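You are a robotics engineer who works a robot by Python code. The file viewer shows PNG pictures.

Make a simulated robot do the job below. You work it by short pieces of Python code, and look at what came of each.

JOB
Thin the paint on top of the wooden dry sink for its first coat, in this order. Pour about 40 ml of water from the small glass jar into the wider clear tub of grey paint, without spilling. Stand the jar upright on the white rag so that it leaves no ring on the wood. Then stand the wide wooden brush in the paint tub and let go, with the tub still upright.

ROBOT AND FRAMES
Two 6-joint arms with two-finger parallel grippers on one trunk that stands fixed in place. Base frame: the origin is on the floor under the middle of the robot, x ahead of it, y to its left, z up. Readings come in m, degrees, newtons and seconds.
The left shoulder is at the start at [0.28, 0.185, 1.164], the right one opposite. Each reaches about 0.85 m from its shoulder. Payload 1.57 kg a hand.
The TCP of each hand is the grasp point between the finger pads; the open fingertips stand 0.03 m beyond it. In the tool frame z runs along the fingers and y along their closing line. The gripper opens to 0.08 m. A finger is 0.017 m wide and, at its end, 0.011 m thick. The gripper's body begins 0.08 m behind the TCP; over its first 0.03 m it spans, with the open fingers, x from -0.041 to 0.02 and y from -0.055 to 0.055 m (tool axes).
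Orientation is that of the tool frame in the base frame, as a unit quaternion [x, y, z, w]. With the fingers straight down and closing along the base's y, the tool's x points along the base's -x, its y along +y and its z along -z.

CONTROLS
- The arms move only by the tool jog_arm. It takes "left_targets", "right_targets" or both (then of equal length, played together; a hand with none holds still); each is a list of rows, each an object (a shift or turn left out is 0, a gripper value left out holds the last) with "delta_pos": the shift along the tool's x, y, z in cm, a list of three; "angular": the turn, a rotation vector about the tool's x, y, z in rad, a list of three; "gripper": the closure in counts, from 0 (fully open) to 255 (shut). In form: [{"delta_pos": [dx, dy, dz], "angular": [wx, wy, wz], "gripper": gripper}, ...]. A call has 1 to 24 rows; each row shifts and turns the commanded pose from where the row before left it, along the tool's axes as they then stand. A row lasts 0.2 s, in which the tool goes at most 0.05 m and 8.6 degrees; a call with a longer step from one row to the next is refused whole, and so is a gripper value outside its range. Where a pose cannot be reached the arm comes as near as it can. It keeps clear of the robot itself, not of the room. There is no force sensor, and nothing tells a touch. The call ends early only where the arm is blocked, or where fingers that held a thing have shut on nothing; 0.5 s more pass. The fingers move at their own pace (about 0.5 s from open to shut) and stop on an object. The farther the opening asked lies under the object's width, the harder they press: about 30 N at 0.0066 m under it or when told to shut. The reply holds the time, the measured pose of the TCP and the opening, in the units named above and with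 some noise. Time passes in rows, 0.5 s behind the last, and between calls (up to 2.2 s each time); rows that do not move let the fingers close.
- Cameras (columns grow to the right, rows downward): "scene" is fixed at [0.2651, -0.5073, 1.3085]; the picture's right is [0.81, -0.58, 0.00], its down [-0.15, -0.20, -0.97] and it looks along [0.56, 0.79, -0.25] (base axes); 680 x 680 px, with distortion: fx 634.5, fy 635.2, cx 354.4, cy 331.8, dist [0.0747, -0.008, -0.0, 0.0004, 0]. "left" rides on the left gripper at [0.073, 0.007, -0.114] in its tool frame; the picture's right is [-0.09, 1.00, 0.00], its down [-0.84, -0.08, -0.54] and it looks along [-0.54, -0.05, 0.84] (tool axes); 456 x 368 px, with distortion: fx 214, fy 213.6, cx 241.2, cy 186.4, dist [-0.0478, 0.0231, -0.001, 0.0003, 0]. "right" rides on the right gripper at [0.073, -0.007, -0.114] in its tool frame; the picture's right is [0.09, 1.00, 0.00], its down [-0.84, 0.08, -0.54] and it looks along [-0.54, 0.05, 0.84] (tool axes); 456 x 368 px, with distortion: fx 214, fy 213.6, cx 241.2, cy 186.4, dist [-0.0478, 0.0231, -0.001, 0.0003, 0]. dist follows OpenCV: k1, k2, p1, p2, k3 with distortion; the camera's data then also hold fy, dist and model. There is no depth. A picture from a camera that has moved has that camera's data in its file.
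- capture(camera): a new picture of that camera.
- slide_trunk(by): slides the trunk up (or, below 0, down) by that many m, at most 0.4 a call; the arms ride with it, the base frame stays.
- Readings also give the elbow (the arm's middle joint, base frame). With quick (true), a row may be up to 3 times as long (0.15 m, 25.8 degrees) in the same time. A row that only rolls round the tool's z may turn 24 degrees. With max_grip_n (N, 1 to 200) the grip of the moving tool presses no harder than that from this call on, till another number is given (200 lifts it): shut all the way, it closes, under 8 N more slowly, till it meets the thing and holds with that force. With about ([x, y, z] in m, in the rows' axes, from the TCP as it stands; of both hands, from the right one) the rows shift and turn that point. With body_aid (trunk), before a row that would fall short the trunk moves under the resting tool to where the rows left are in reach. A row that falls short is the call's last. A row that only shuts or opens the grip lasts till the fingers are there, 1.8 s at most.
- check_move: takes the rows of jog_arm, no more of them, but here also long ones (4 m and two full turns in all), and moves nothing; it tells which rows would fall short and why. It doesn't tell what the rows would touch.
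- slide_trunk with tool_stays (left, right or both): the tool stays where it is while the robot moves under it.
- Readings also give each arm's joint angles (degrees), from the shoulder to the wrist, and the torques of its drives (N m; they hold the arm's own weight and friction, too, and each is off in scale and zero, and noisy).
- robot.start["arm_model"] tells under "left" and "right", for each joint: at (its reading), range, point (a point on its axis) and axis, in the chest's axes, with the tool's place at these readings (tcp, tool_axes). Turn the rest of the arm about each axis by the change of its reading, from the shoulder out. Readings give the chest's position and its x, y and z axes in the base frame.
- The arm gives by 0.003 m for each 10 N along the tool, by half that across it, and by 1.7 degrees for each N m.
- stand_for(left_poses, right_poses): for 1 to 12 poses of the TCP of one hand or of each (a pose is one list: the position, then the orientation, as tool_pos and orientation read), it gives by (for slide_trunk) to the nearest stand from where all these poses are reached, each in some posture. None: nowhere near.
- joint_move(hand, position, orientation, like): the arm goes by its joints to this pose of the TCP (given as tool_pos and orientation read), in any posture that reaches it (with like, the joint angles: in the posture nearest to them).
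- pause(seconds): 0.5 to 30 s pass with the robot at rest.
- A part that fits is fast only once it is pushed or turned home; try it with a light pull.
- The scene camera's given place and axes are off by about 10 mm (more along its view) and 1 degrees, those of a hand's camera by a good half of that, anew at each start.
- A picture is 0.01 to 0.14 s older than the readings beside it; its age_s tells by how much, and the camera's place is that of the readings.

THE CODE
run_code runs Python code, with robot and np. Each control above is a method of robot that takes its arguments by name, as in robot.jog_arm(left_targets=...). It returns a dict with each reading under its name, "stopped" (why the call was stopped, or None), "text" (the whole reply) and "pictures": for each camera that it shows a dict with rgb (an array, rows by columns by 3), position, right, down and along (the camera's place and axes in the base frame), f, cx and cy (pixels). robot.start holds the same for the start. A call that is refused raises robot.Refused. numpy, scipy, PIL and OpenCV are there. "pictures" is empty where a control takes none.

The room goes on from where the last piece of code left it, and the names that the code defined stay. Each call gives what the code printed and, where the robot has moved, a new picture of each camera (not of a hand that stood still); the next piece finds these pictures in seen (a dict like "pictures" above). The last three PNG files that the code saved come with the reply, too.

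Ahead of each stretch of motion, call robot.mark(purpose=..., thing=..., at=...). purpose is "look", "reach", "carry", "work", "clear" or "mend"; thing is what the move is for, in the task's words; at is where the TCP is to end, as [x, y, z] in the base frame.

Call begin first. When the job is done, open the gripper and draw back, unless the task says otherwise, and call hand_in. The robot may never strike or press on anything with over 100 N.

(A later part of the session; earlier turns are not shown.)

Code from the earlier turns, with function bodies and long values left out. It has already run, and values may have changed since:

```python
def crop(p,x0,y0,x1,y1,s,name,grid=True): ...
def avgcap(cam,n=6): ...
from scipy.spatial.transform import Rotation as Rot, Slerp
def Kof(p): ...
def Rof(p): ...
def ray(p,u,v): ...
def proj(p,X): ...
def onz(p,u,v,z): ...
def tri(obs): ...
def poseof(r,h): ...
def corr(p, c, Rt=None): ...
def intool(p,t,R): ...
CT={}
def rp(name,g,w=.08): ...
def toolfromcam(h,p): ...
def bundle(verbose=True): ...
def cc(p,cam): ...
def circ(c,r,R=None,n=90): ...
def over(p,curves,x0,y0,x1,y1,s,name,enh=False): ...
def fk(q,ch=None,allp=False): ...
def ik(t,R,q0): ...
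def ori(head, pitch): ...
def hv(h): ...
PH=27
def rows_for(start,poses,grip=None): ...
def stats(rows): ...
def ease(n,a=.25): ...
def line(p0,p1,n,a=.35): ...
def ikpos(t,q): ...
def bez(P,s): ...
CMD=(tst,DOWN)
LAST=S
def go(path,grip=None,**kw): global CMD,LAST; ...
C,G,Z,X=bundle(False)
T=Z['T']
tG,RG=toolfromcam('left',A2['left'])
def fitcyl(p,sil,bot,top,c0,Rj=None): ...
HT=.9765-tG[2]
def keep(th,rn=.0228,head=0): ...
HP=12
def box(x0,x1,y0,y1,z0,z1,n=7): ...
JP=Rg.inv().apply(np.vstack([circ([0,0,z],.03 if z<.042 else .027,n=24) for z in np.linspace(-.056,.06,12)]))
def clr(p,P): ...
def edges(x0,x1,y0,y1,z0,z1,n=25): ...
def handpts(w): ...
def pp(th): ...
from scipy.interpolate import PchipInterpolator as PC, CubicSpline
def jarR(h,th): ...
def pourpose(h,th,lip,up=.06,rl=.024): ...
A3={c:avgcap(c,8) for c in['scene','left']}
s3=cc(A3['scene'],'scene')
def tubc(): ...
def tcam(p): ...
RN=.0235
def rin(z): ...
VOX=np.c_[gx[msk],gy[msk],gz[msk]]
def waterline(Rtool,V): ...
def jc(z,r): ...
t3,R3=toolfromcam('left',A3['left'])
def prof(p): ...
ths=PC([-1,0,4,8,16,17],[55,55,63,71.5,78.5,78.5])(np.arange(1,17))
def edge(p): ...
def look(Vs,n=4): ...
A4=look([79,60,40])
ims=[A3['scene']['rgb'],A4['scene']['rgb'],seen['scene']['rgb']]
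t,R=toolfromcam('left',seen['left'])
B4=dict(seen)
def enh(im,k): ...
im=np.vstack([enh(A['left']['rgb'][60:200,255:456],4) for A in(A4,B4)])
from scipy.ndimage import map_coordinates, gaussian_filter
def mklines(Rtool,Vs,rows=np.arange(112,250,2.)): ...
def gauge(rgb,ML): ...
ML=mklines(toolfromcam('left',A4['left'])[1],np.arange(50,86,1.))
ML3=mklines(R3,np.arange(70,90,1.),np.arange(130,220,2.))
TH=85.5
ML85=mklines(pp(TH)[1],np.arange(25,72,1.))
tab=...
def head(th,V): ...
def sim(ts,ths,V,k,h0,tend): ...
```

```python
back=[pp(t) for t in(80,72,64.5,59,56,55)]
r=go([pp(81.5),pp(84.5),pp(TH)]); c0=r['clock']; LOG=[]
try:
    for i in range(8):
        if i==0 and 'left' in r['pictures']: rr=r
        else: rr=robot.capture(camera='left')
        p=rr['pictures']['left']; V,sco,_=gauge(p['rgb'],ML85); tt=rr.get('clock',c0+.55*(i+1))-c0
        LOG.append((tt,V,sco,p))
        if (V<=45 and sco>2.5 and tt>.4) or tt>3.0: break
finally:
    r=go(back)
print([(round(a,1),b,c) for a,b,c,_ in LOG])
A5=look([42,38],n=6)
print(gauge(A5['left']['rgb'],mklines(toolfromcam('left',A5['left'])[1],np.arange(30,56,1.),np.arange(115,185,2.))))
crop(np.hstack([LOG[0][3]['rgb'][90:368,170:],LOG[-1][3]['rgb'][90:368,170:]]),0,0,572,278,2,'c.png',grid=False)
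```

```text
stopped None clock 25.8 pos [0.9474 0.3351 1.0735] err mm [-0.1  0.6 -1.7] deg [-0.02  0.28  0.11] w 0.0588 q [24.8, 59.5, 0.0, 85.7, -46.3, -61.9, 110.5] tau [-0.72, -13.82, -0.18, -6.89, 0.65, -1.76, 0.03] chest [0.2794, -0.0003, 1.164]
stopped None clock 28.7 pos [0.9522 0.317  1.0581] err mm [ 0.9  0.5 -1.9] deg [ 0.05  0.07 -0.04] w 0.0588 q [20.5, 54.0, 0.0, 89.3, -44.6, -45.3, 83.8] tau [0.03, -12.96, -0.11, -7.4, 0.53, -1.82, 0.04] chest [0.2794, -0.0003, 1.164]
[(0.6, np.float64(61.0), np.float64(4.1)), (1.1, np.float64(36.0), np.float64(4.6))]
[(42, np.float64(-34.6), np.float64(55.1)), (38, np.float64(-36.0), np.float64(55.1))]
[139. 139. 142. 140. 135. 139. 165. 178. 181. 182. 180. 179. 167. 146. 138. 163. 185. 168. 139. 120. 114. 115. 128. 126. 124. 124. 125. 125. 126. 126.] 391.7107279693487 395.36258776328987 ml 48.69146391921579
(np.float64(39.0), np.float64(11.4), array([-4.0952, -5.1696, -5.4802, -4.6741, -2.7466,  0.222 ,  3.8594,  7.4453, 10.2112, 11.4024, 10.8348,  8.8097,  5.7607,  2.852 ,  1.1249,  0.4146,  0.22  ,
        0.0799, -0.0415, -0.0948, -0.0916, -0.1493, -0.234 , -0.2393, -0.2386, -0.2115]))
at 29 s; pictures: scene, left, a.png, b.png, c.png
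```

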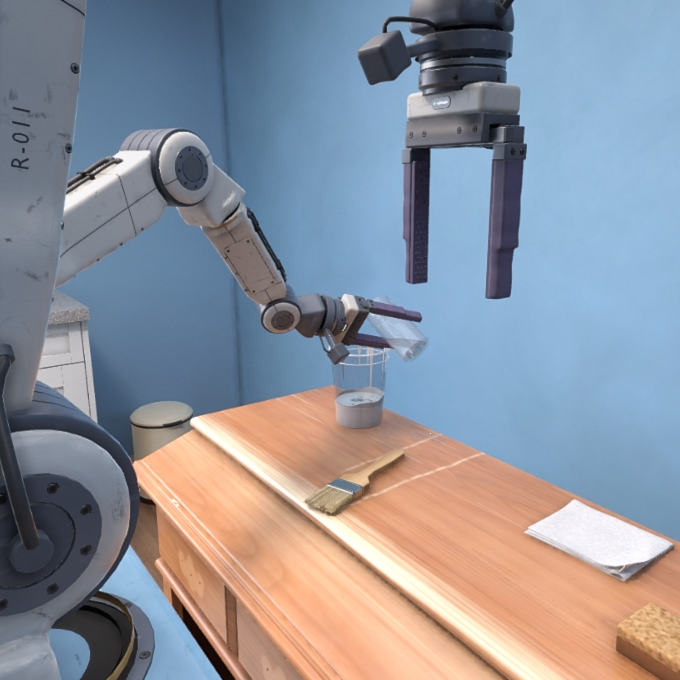

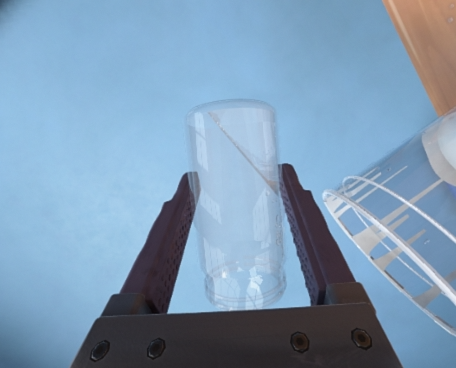

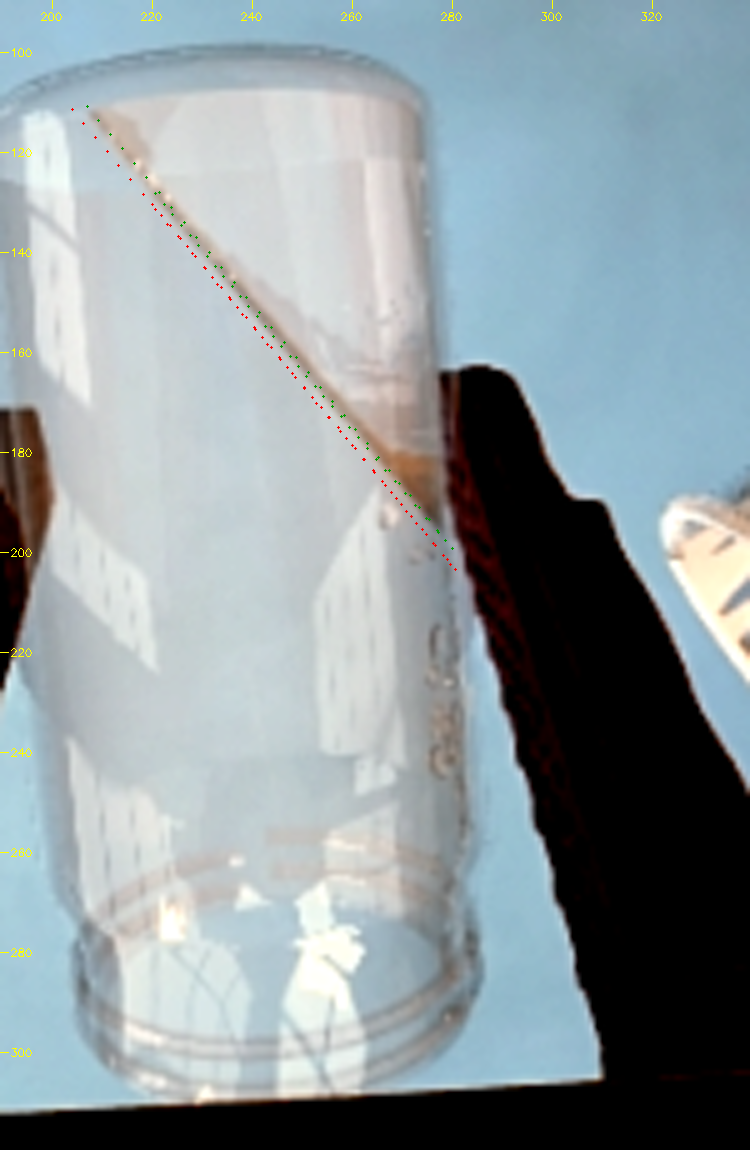

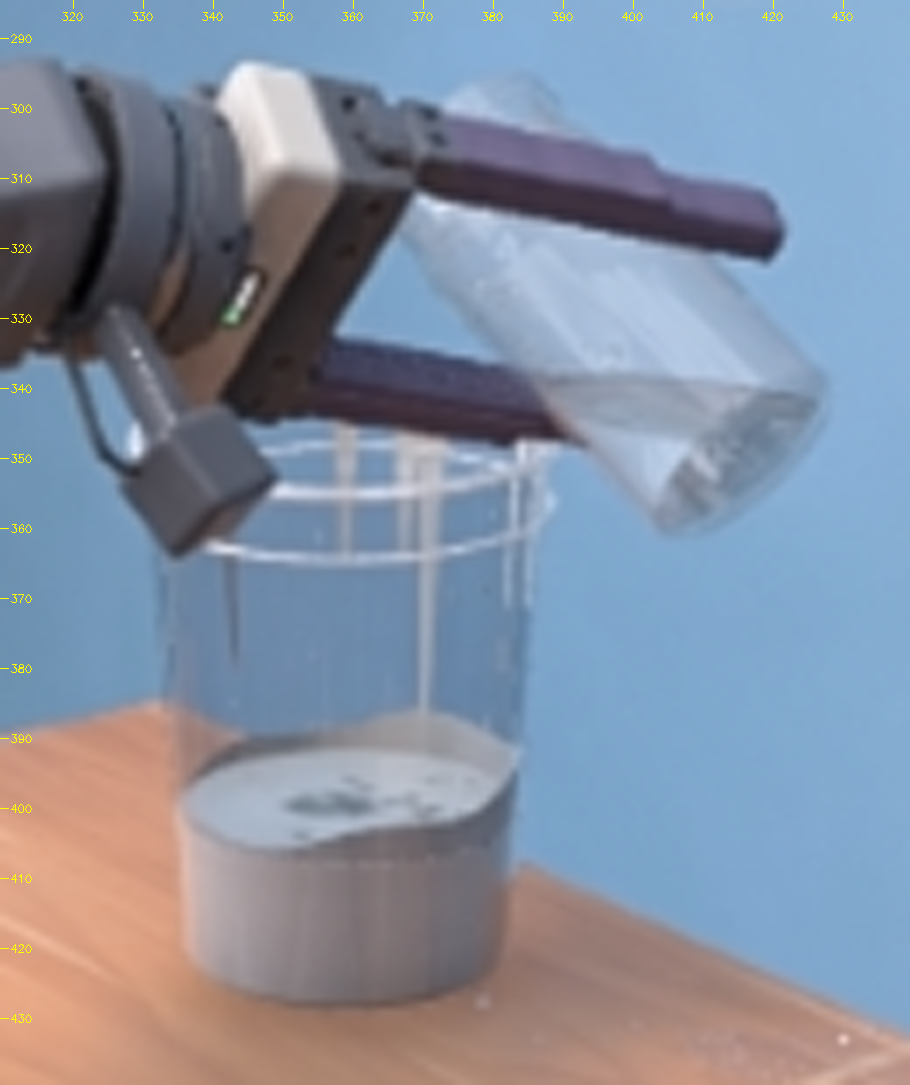

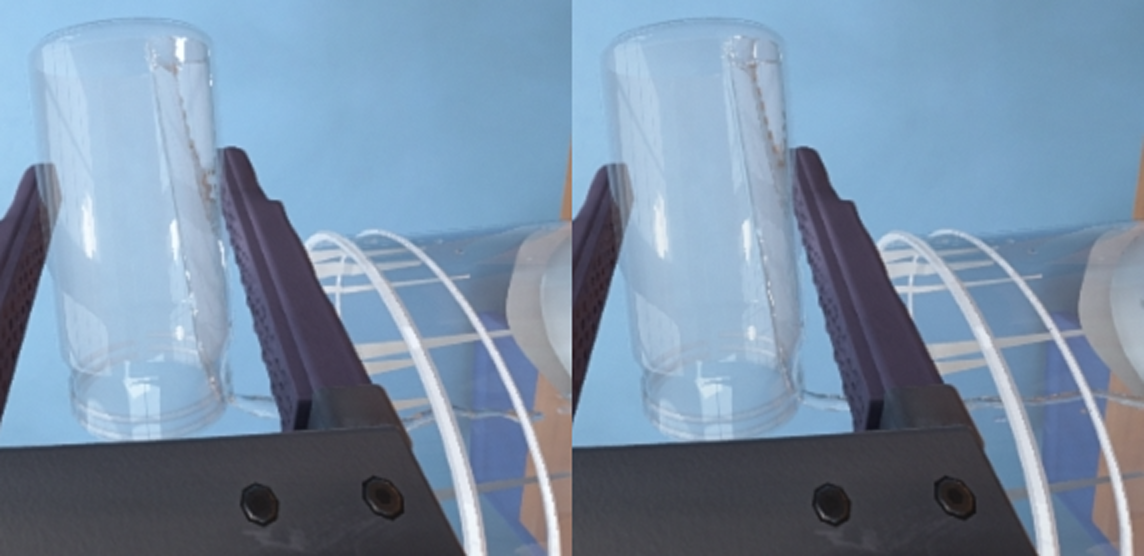

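```python
RAG=np.mean([X[k] for k in['ragNL','ragNR','ragFL','ragFR']],0); print(RAG,[X[k] for k in['ragNL','ragNR','ragFL','ragFR']])
HR=-25; tr=np.array([RAG[0]+.001,RAG[1]+.003,.942])
t0=CMD[0]
KF=np.array([[-1,*t0,HP,55],[0,*t0,HP,55],[4,.950,.272,1.06,10,31],[8,.945,.16,1.05,-1,6],[11,.943,.05,1.03,-12,0],[14,tr[0],-.045,1.0,-21,0],[17,tr[0],tr[1]+.006,.965,HR,0],[20,*tr,HR,0],[21,*tr,HR,0]])
f=PC(KF[:,0],KF[:,1:]); path=[(v[:3],jarR(v[3],v[4])) for v in f(np.arange(1,21))]
q=LAST['left_joint angles']; Q=[]
for p in path: q,e=ik(*p,q); Q.append(q)
print(np.array(Q).T.round(0)); cl=min(min(clr(p,handpts(.06)),clr(p,JP)) for p in path); print(cl)
rows=rows_for(CMD,path); print(stats(rows)); ck=robot.check_move(left_targets=rows)['text']; print(ck)
if 'every row is in reach' in ck and cl>.012:
    robot.mark(purpose='carry',thing='small glass jar onto the white rag',at=[tr[0],tr[1],.923])
    r=go(path)
    A6={c:avgcap(c,4) for c in['scene','left']}
    l6=cc(A6['left'],'left'); s6=cc(A6['scene'],'scene'); t6,R6=toolfromcam('left',A6['left']); print(t6)
    cs=np.array([X[k] for k in['ragNL','ragNR','ragFR','ragFL','ragNL']]); 
    def poly(cs,z): return np.vstack([np.linspace([*a[:2],z],[*b[:2],z],30) for a,b in zip(cs[:-1],cs[1:])])
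    over(l6,[poly(cs,T),poly(cs,T+.007),circ([*t6[:2],T+.007],.029)],60,0,420,180,4,'a.png')
    over(s6,[t6+R6.apply(jc(T-tG[2],.028)),circ([*t6[:2],T+.007],.029)],510,400,680,590,6,'b.png')
```

```text
[ 0.9409 -0.0988  0.8643] [array([ 0.8787, -0.0355,  0.862 ]), array([ 0.8891, -0.1685,  0.861 ]), array([ 0.9938, -0.0277,  0.8684]), array([ 1.0019, -0.1634,  0.8659])]
[[ 20.  18.  15.  13.  10.   6.   2.  -1.  -5.  -8. -11. -14. -16. -18. -20. -21. -22. -22. -22. -22.]
 [ 53.  51.  50.  48.  47.  46.  46.  47.  47.  49.  50.  52.  55.  57.  60.  62.  64.  65.  67.  67.]
 [  0.   0.   0.   0.   0.   0.   0.   0.   0.   0.   0.   0.   0.   0.   0.   0.   0.   0.   0.   0.]
 [ 90.  91.  93.  94.  95.  96.  97.  97.  96.  95.  93.  91.  88.  85.  83.  80.  78.  77.  76.  76.]
 [-44. -42. -37. -31. -25. -17. -10.  -6.  -3.  -1.  -2.  -3.  -4.  -5.  -6.  -7.  -7.  -6.  -6.  -6.]
 [-44. -40. -36. -32. -29. -27. -27. -26. -27. -27. -27. -26. -26. -26. -25. -25. -25. -26. -26. -26.]
 [ 82.  75.  65.  54.  43.  30.  19.  10.   5.   2.   1.   2.   3.   4.   4.   5.   5.   4.   4.   4.]]
0.020013120861974716
(20, np.float64(3.8954208475430065), np.float64(7.892860797160289))
every row is in reach
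stopped None clock 33.4 pos [ 0.9411 -0.0946  0.94  ] err mm [-0.8  1.2 -2. ] deg [-0.22 -0.17  0.11] w 0.0588 q [-22.1, 67.8, 0.0, 75.9, -5.8, -27.1, 4.0] tau [-0.08, -13.69, -0.16, -8.05, 0.08, -1.59, 0.03] chest [0.2794, -0.0004, 1.164]
[ 0.9415 -0.095   0.9402]
at 33 s; pictures: scene, left, a.png, b.png
```

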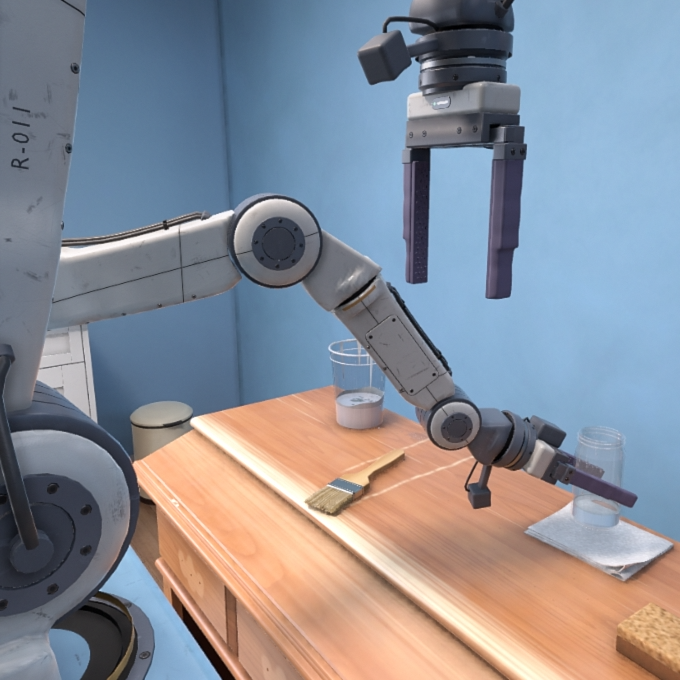

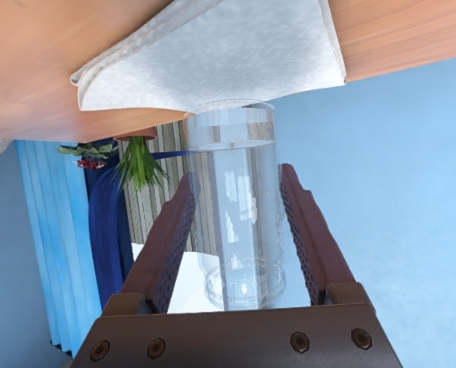

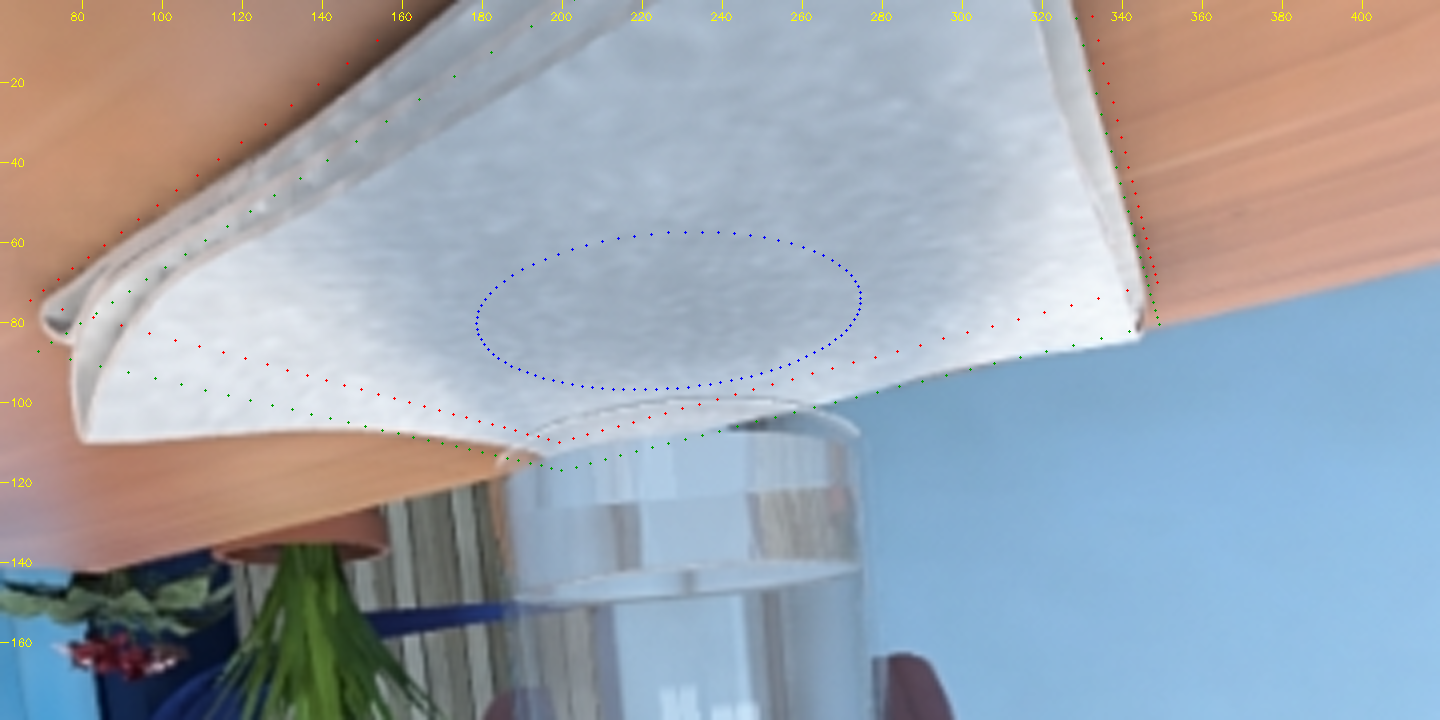

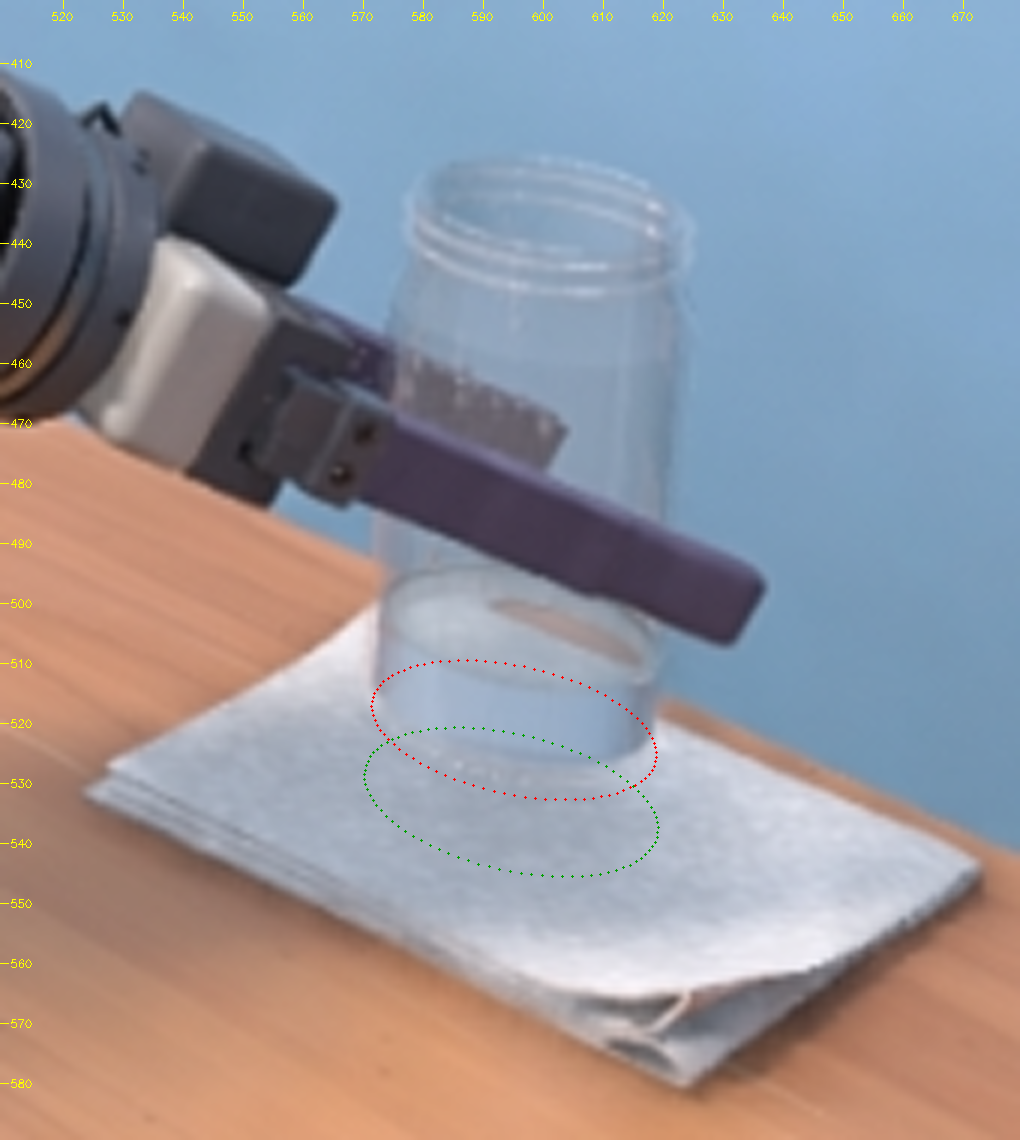

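```python
tp=np.array([tr[0],tr[1],.9218])
r=go(line(CMD,(tp,CMD[1]),5,.4))
A7={c:avgcap(c,2) for c in['scene','left']}
print(toolfromcam('left',A7['left'])[0])
crop(np.vstack([A6['left']['rgb'][70:170,140:320],A7['left']['rgb'][70:170,140:320]]),0,0,180,200,5,'a.png',grid=False)
over(cc(A7['scene'],'scene'),[],510,400,680,590,6,'b.png')
```

```text
stopped None clock 34.7 pos [ 0.9428 -0.095   0.9203] err mm [ 0.9  0.8 -1.5] deg [-0.14 -0.08  0.  ] w 0.0588 q [-22.1, 70.8, 0.0, 73.9, -5.6, -28.1, 3.8] tau [0.11, -13.84, -0.18, -7.82, 0.07, -1.81, 0.03] chest [0.2794, -0.0004, 1.164]
[ 0.9423 -0.0961  0.9211]
at 35 s; pictures: scene, left, a.png, b.png
```

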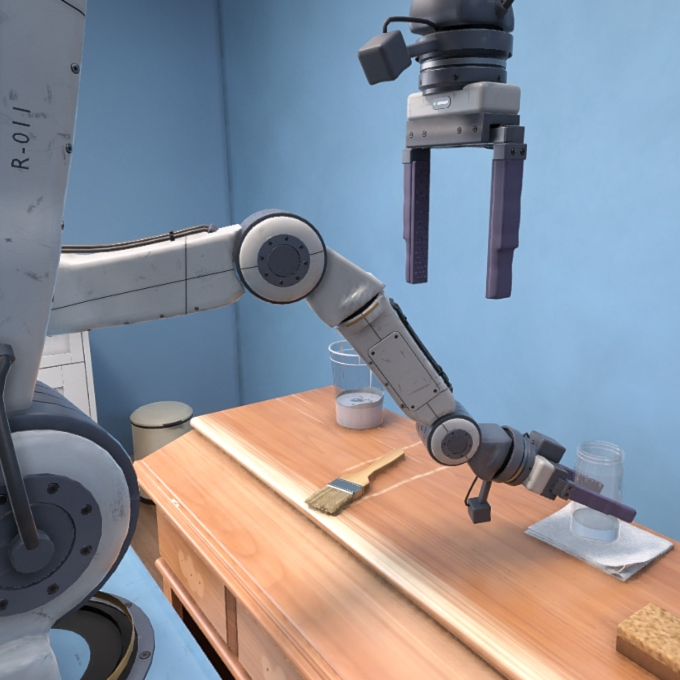

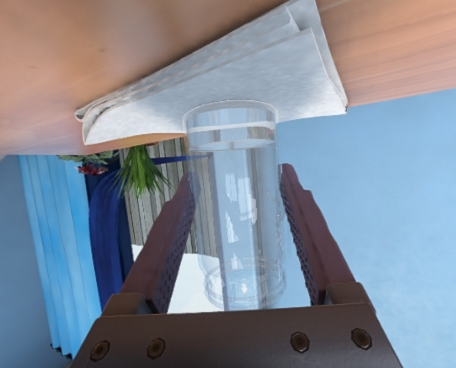

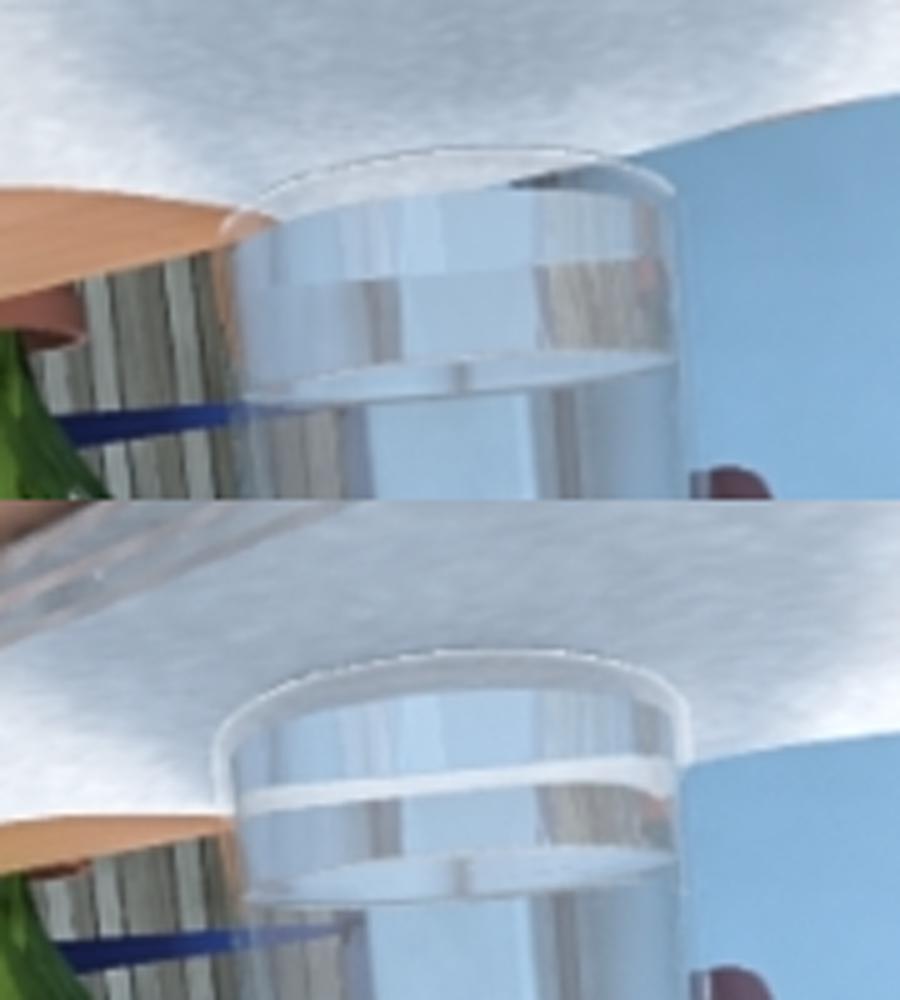

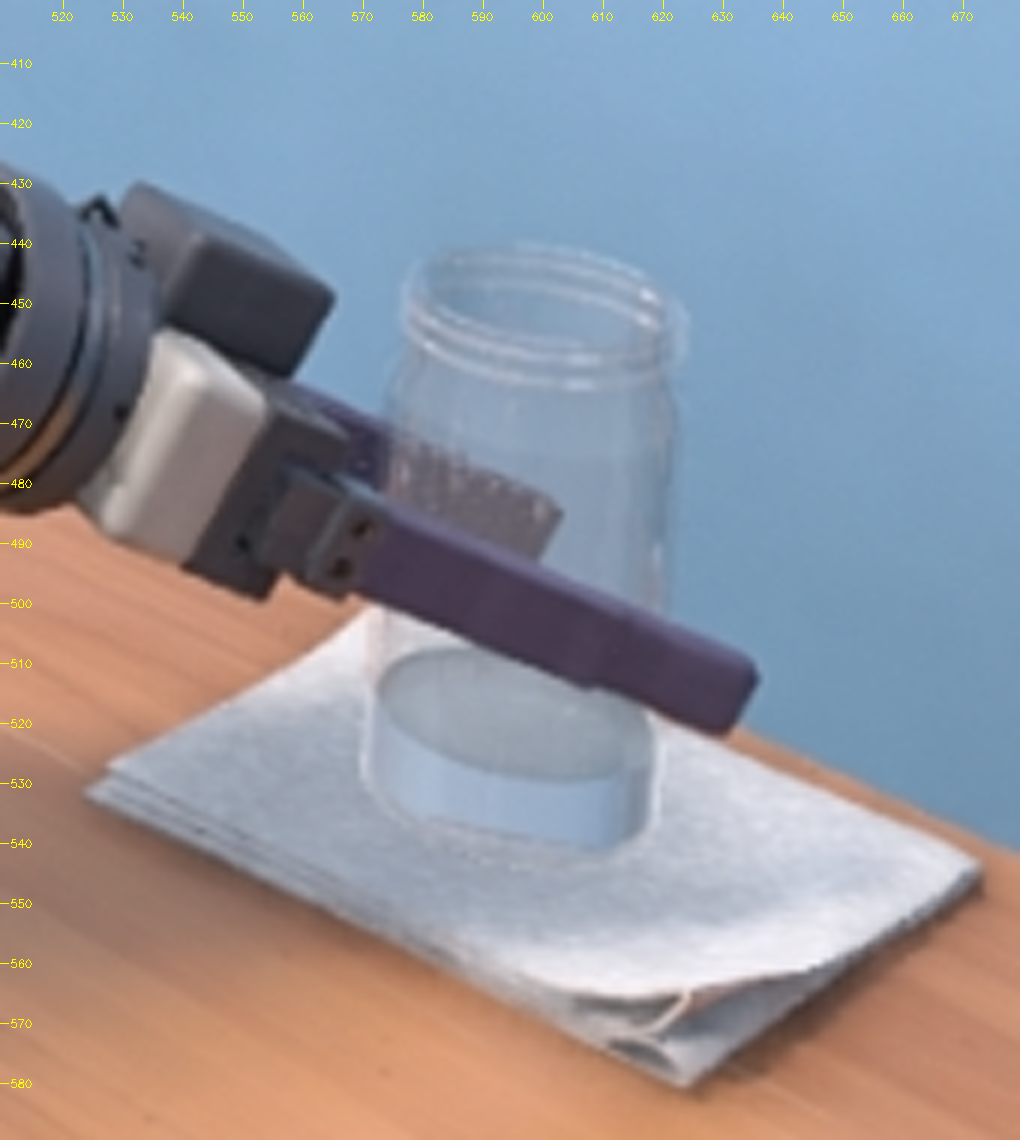

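```python
tp2=tp-[0,0,.002]
r=go([(tp-[0,0,.001],CMD[1]),(tp2,CMD[1])])
B0=(X['briL']+X['briR'])/2; FM=(X['ferL']+X['ferR']+X['ferL2']+X['ferR2'])/4; HE=X['hend']
bd=(HE-FM)*[1,1,0]; bd/=np.linalg.norm(bd); HBR=np.degrees(np.arctan2(bd[1],bd[0])); print(B0,FM,HE,HBR,(HE-B0)@bd)
tb=FM+bd*((B0-FM)@bd+.186); tb[2]=T+.0335; Rb=ori(HBR,90); tbp=tb+[0,0,.045]
q0,_=ik(*CMD,r['left_joint angles']); q1,e=ik(tbp,Rb,[5,60,0,55,0,60,10]); print(q0,q1,e)
t0=CMD[0]
KF=np.array([[-1,*t0,0],[0,*t0,0],[3,*(t0-.04*hv(HR)+[0,0,.015]),0],[6,*(t0-.105*hv(HR)+[0,0,.045]),.08],[10,.838,.075,.985,.5],[14,tbp[0]-.006,tbp[1]-.03,.965,.92],[17,*tbp,1],[18,*tbp,1]])
f=PC(KF[:,0],KF[:,1:]); path=[]; q=q0
sl=Slerp([0,1],Rot.concatenate([CMD[1],Rb]))
for v in f(np.arange(1,18)):
    s=v[3]; bear=np.degrees(np.arctan2(v[1]-.185,v[0]-.2793)); b0=np.degrees(np.arctan2(t0[1]-.185,t0[0]-.2793)); b1=np.degrees(np.arctan2(tbp[1]-.185,tbp[0]-.2793))
    R=ori(bear+(HR-b0)*max(0,1-3*s),PH+(90-PH)*s)*Rot.from_euler('z',-(HBR-b1)*s,degrees=True)
    path.append((v[:3],R)); q,e=ik(v[:3],R,q); hp=v[:3]+R.apply(handpts(.08)); m=hp[:,2]<.985
    print(v[:3],q.round(0),round(e,2),(np.linalg.norm(hp[m,:2]-tp[:2],axis=1).min()-.03).round(3),hp[:,2].min().round(3))
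print(np.degrees((path[-1][1]*Rb.inv()).as_rotvec())); rows=rows_for(CMD,path); print(stats(rows),robot.check_move(left_targets=rows)['text'])
```

```text
stopped None clock 35.4 pos [ 0.9428 -0.0961  0.9186] err mm [ 0.9 -0.3 -1.2] deg [-0.14 -0.08  0.  ] w 0.0588 q [-22.1, 71.2, 0.0, 73.7, -5.6, -28.2, 3.7] tau [-0.03, -14.01, -0.27, -7.81, 0.09, -1.82, -0.01] chest [0.2794, -0.0004, 1.164]
[0.6885 0.1715 0.8663] [0.7491 0.192  0.8725] [0.8989 0.2405 0.8697] 17.939805205525605 0.22144292682744898
[-22.1413  70.5972   0.      74.0575  -5.4808 -27.7206   3.5563] [ 4.3807 65.3542  0.     52.5175 -0.0024 62.1424 13.558 ] 5.703828446234462e-05
[ 0.9358 -0.0929  0.9222] [-22.  69.   0.  77.  -5. -29.   3.] 0.0 0.01 0.888
[ 0.9217 -0.0864  0.9279] [-22.  67.   0.  82.  -5. -32.   3.] 0.0 0.01 0.894
[ 0.9056 -0.0789  0.9348] [-22.  64.   0.  88.  -5. -35.   2.] 0.0 0.011 0.901
[ 0.8846 -0.0717  0.944 ] [-22.  60.   0.  95.  -4. -37.   2.] 0.0 0.019 0.912
[ 0.8605 -0.0631  0.9555] [-22.  55.   0. 102.  -4. -38.   2.] 0.0 0.037 0.928
[ 0.8467 -0.0514  0.9648] [-22.  52.   0. 106.  -3. -35.   3.] 0.0 0.054 0.94
[ 0.8431 -0.0297  0.9718] [-20.  48.   0. 107.  -3. -29.   3.] 0.0 0.057 0.945
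[0.8403 0.003  0.9783] [-18.  45.   0. 107.  -2. -18.   5.] 0.0 0.068 0.949
[0.8386 0.0402 0.9831] [-14.  42.   0. 105.  -0.  -6.   5.] 0.0 0.087 0.951
[0.838 0.075 0.985] [-11.  42.   0. 100.   0.   6.   7.] 0.0 0.112 0.951
[0.8408 0.1093 0.9831] [-8. 43.  0. 94.  0. 19.  8.] 0.0 0.139 0.949
[0.8472 0.1456 0.9782] [-4. 47.  0. 85.  0. 32. 10.] 0.0 0.171 0.944
[0.8543 0.1777 0.9718] [-1. 52.  0. 74.  0. 45. 12.] 0.0 0.2 0.939
[0.8592 0.1996 0.965 ] [ 1. 57.  0. 65.  0. 53. 12.] 0.0 0.221 0.933
[0.862  0.2139 0.9552] [ 3. 60.  0. 60. -0. 57. 13.] 0.0 0.234 0.924
[0.8643 0.2251 0.9437] [ 4. 64.  0. 55. -0. 61. 13.] 0.0 0.245 0.913
[0.8652 0.2296 0.9383] [ 4. 65.  0. 53. -0. 62. 14.] 0.0 0.249 0.908
[0. 0. 0.]
(17, np.float64(3.7514853272417015), np.float64(9.501826703825039)) every row is in reach
at 35 s; pictures: scene
```

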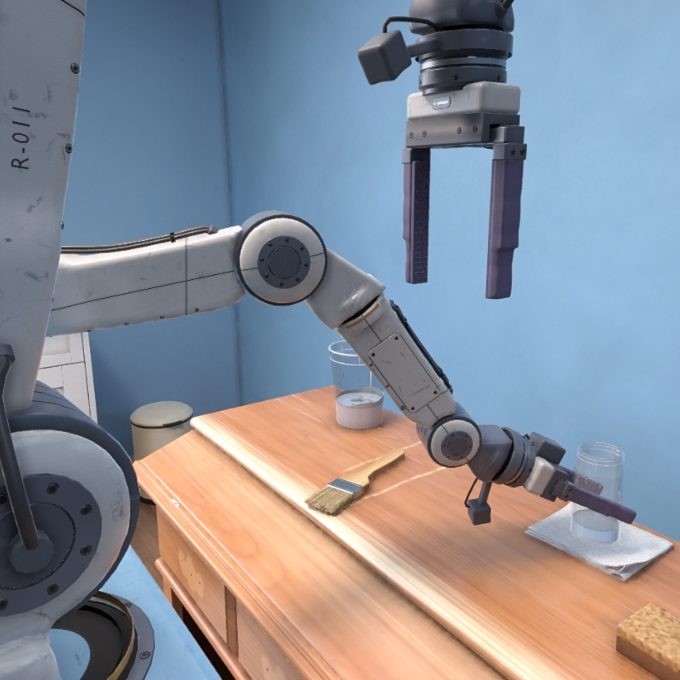

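```python
tp3=tp2-[0,0,.0012]
r=go([(tp3,CMD[1])])
robot.mark(purpose='clear',thing='small glass jar',at=(tp3-.105*hv(HR)+[0,0,.045]).tolist())
r=go([CMD,CMD],grip=[55,0])
```

```text
stopped None clock 35.9 pos [ 0.9424 -0.0958  0.9181] err mm [ 0.5 -0.  -0.5] deg [-0.22 -0.17  0.11] w 0.0588 q [-22.1, 71.2, 0.0, 73.8, -5.6, -28.5, 3.7] tau [0.21, -12.98, -0.18, -6.41, 0.03, -1.34, 0.04] chest [0.2793, -0.0004, 1.1641]
stopped None clock 36.6 pos [ 0.9426 -0.095   0.9172] err mm [ 0.7  0.8 -1.4] deg [-0.09  0.17 -0.  ] w 0.08 q [-22.1, 71.2, 0.0, 73.6, -5.6, -27.8, 3.7] tau [0.16, -13.64, -0.29, -6.76, 0.01, -1.11, 0.0] chest [0.2793, -0.0004, 1.164]
at 37 s; pictures: scene, left
```

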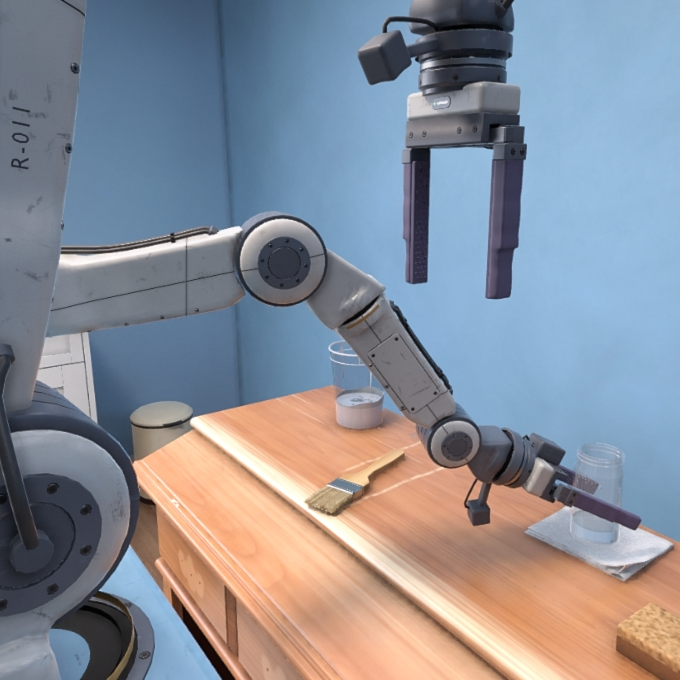

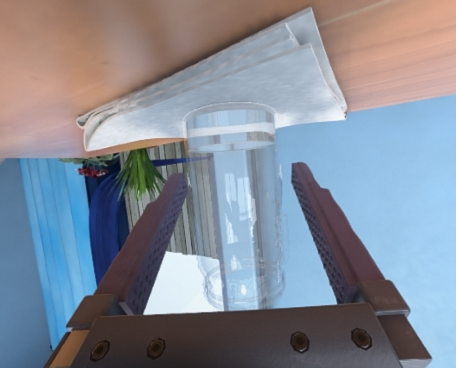

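```python
t0=CMD[0]
KF=np.array([[-1,*t0,0],[0,*t0,0],[3,*(t0-.04*hv(HR)+[0,0,.015]),0],[6,*(t0-.105*hv(HR)+[0,0,.045]),.09],[11,.838,.075,.985,.52],[15.5,tbp[0]-.006,tbp[1]-.03,.965,.91],[19,*tbp,1],[20,*tbp,1]])
f=PC(KF[:,0],KF[:,1:]); path=[]
for v in f(np.arange(1,20)):
    s=v[3]; bear=np.degrees(np.arctan2(v[1]-.185,v[0]-.2793))
    path.append((v[:3],ori(bear+(HR-b0)*max(0,1-3*s),PH+(90-PH)*s)*Rot.from_euler('z',-(HBR-b1)*s,degrees=True)))
print(stats(rows_for(CMD,path)))
robot.mark(purpose='reach',thing='wide wooden brush',at=tb.tolist())
r=go(path,grip=[0]*9+[20,40,60,80,100]+[100]*5)
A8={c:avgcap(c,6) for c in['scene','left']}
l8=cc(A8['left'],'left'); s8=cc(A8['scene'],'scene'); t8,R8=toolfromcam('left',A8['left']); print(t8)
over(l8,[np.array([X[k] for k in['ferL','ferR','ferL2','ferR2','hend','briL','briR']]),np.linspace([*(tb-.15*bd)[:2],.87],[*(tb+.03*bd)[:2],.87],19)],150,0,330,230,5,'a.png')
over(s8,[t8+R8.apply([rp(n+s,G,r['left_width']) for n in['tf','tb','of','ob'] for s in '+-'])],295,390,455,525,7,'b.png')
```

```text
(19, np.float64(3.3125287846133817), np.float64(7.925340332406843))
stopped None clock 40.8 pos [0.8653 0.2315 0.9372] err mm [ 0.1  1.9 -1.1] deg [-0.11 -0.02 -0.11] w 0.049 q [4.5, 65.5, 0.0, 52.9, 0.2, 61.6, 13.2] tau [0.51, -13.08, -0.05, -7.1, 0.04, -0.11, 0.02] chest [0.2793, -0.0003, 1.164]
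[0.8646 0.2301 0.9375]
at 41 s; pictures: scene, left, a.png, b.png
```

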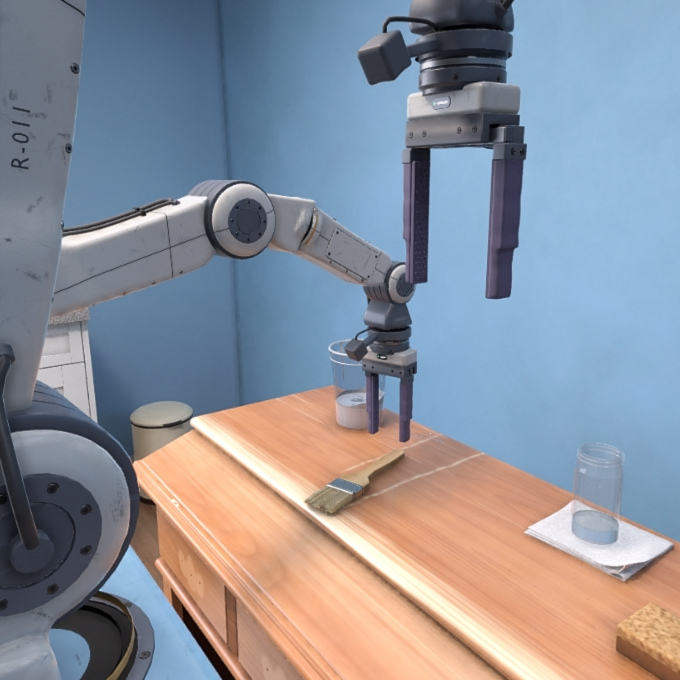

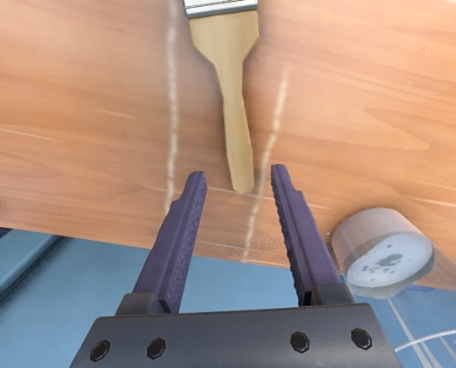

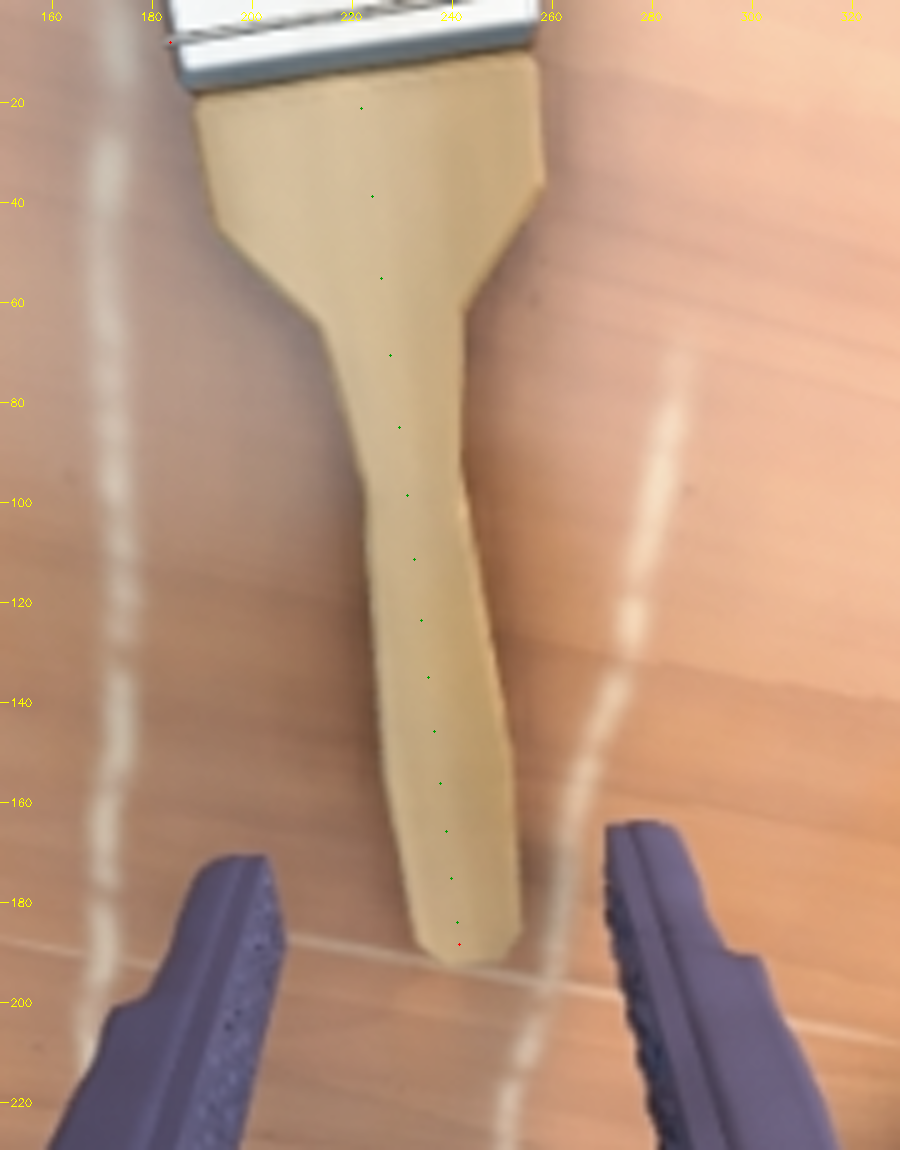

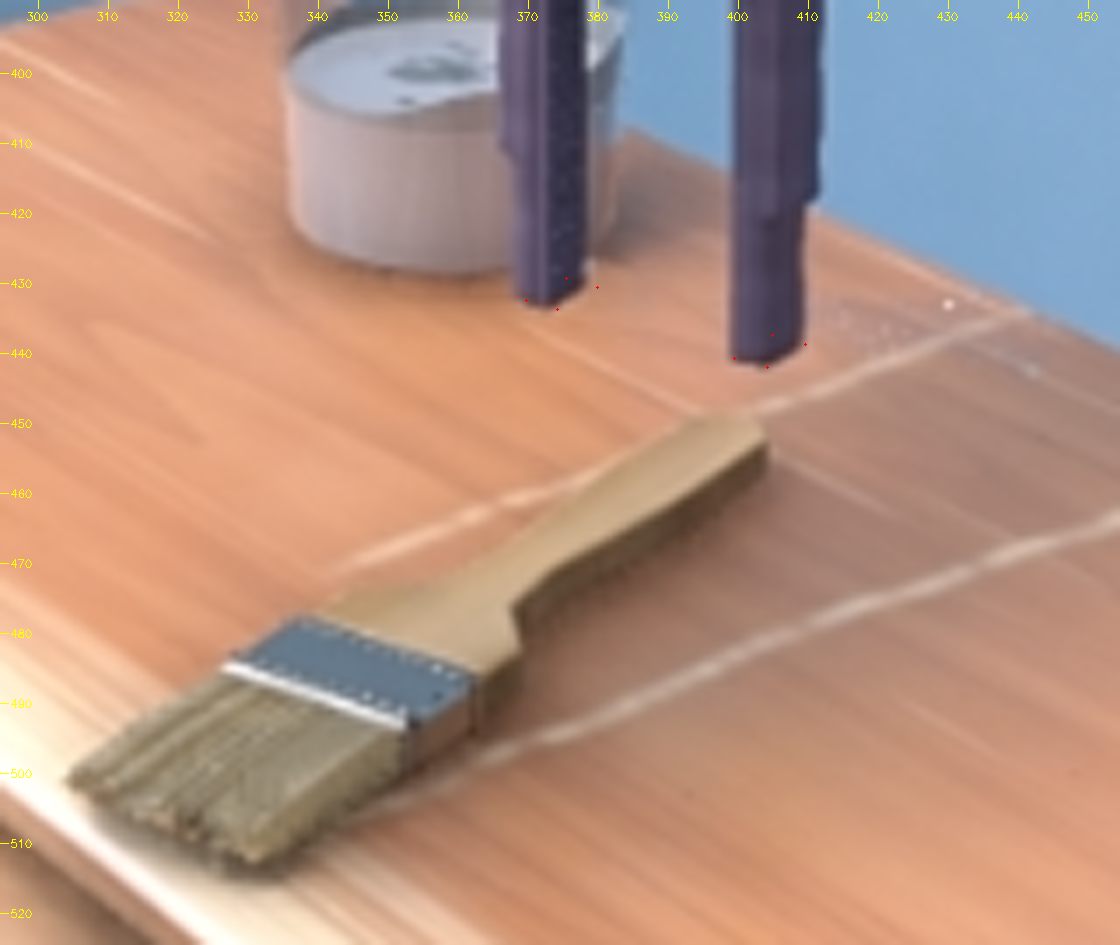

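```python
zs=[]
for a,b in(((193,45.5),(368.8,482.3)),((213.5,65),(367.7,476.5)),((233,188),(404,452.3))):
    o=tri([(l8,a),(s8,b)]); print(o); zs.append(o[0][2])
print(onz(l8,239,150,.869),tb)
if .866<np.mean(zs)<.873:
    tb=tb+.0012*hv(HBR+90); tb[2]=.8925
    r=go(line(CMD,(tb,Rb),5,.4)+[(tb,Rb)]*2,grip=[100]*6+[255],max_grip_n=35)
    A9={c:avgcap(c,3) for c in['scene','left']}
    t9,R9=toolfromcam('left',A9['left']); print(t9)
    over(cc(A9['scene'],'scene'),[],295,390,455,525,7,'b.png')
```

```text
(array([0.7872, 0.1816, 0.8692]), [array([ 1. , -1.3]), array([ 0.7, -0.1])])
(array([0.7966, 0.1975, 0.8695]), [array([ 0.7, -0.8]), array([ 0.5, -0.1])])
(array([0.8993, 0.2325, 0.8694]), [array([ 0.6, -0.9]), array([ 0.5, -0.3])])
[0.8595 0.2296 0.869 ] [0.8652 0.2296 0.8933]
stopped None clock 42.9 pos [0.865  0.231  0.8907] err mm [ 0.2  0.3 -1.8] deg [-0.1  -0.13 -0.22] w 0.0214 q [4.5, 70.4, 0.0, 51.9, 0.1, 57.5, 13.1] tau [0.09, -14.03, -0.19, -6.74, 0.02, -0.04, 0.05] chest [0.2793, -0.0003, 1.164]
[0.8657 0.2304 0.8911]
at 43 s; pictures: scene, left, b.png
```

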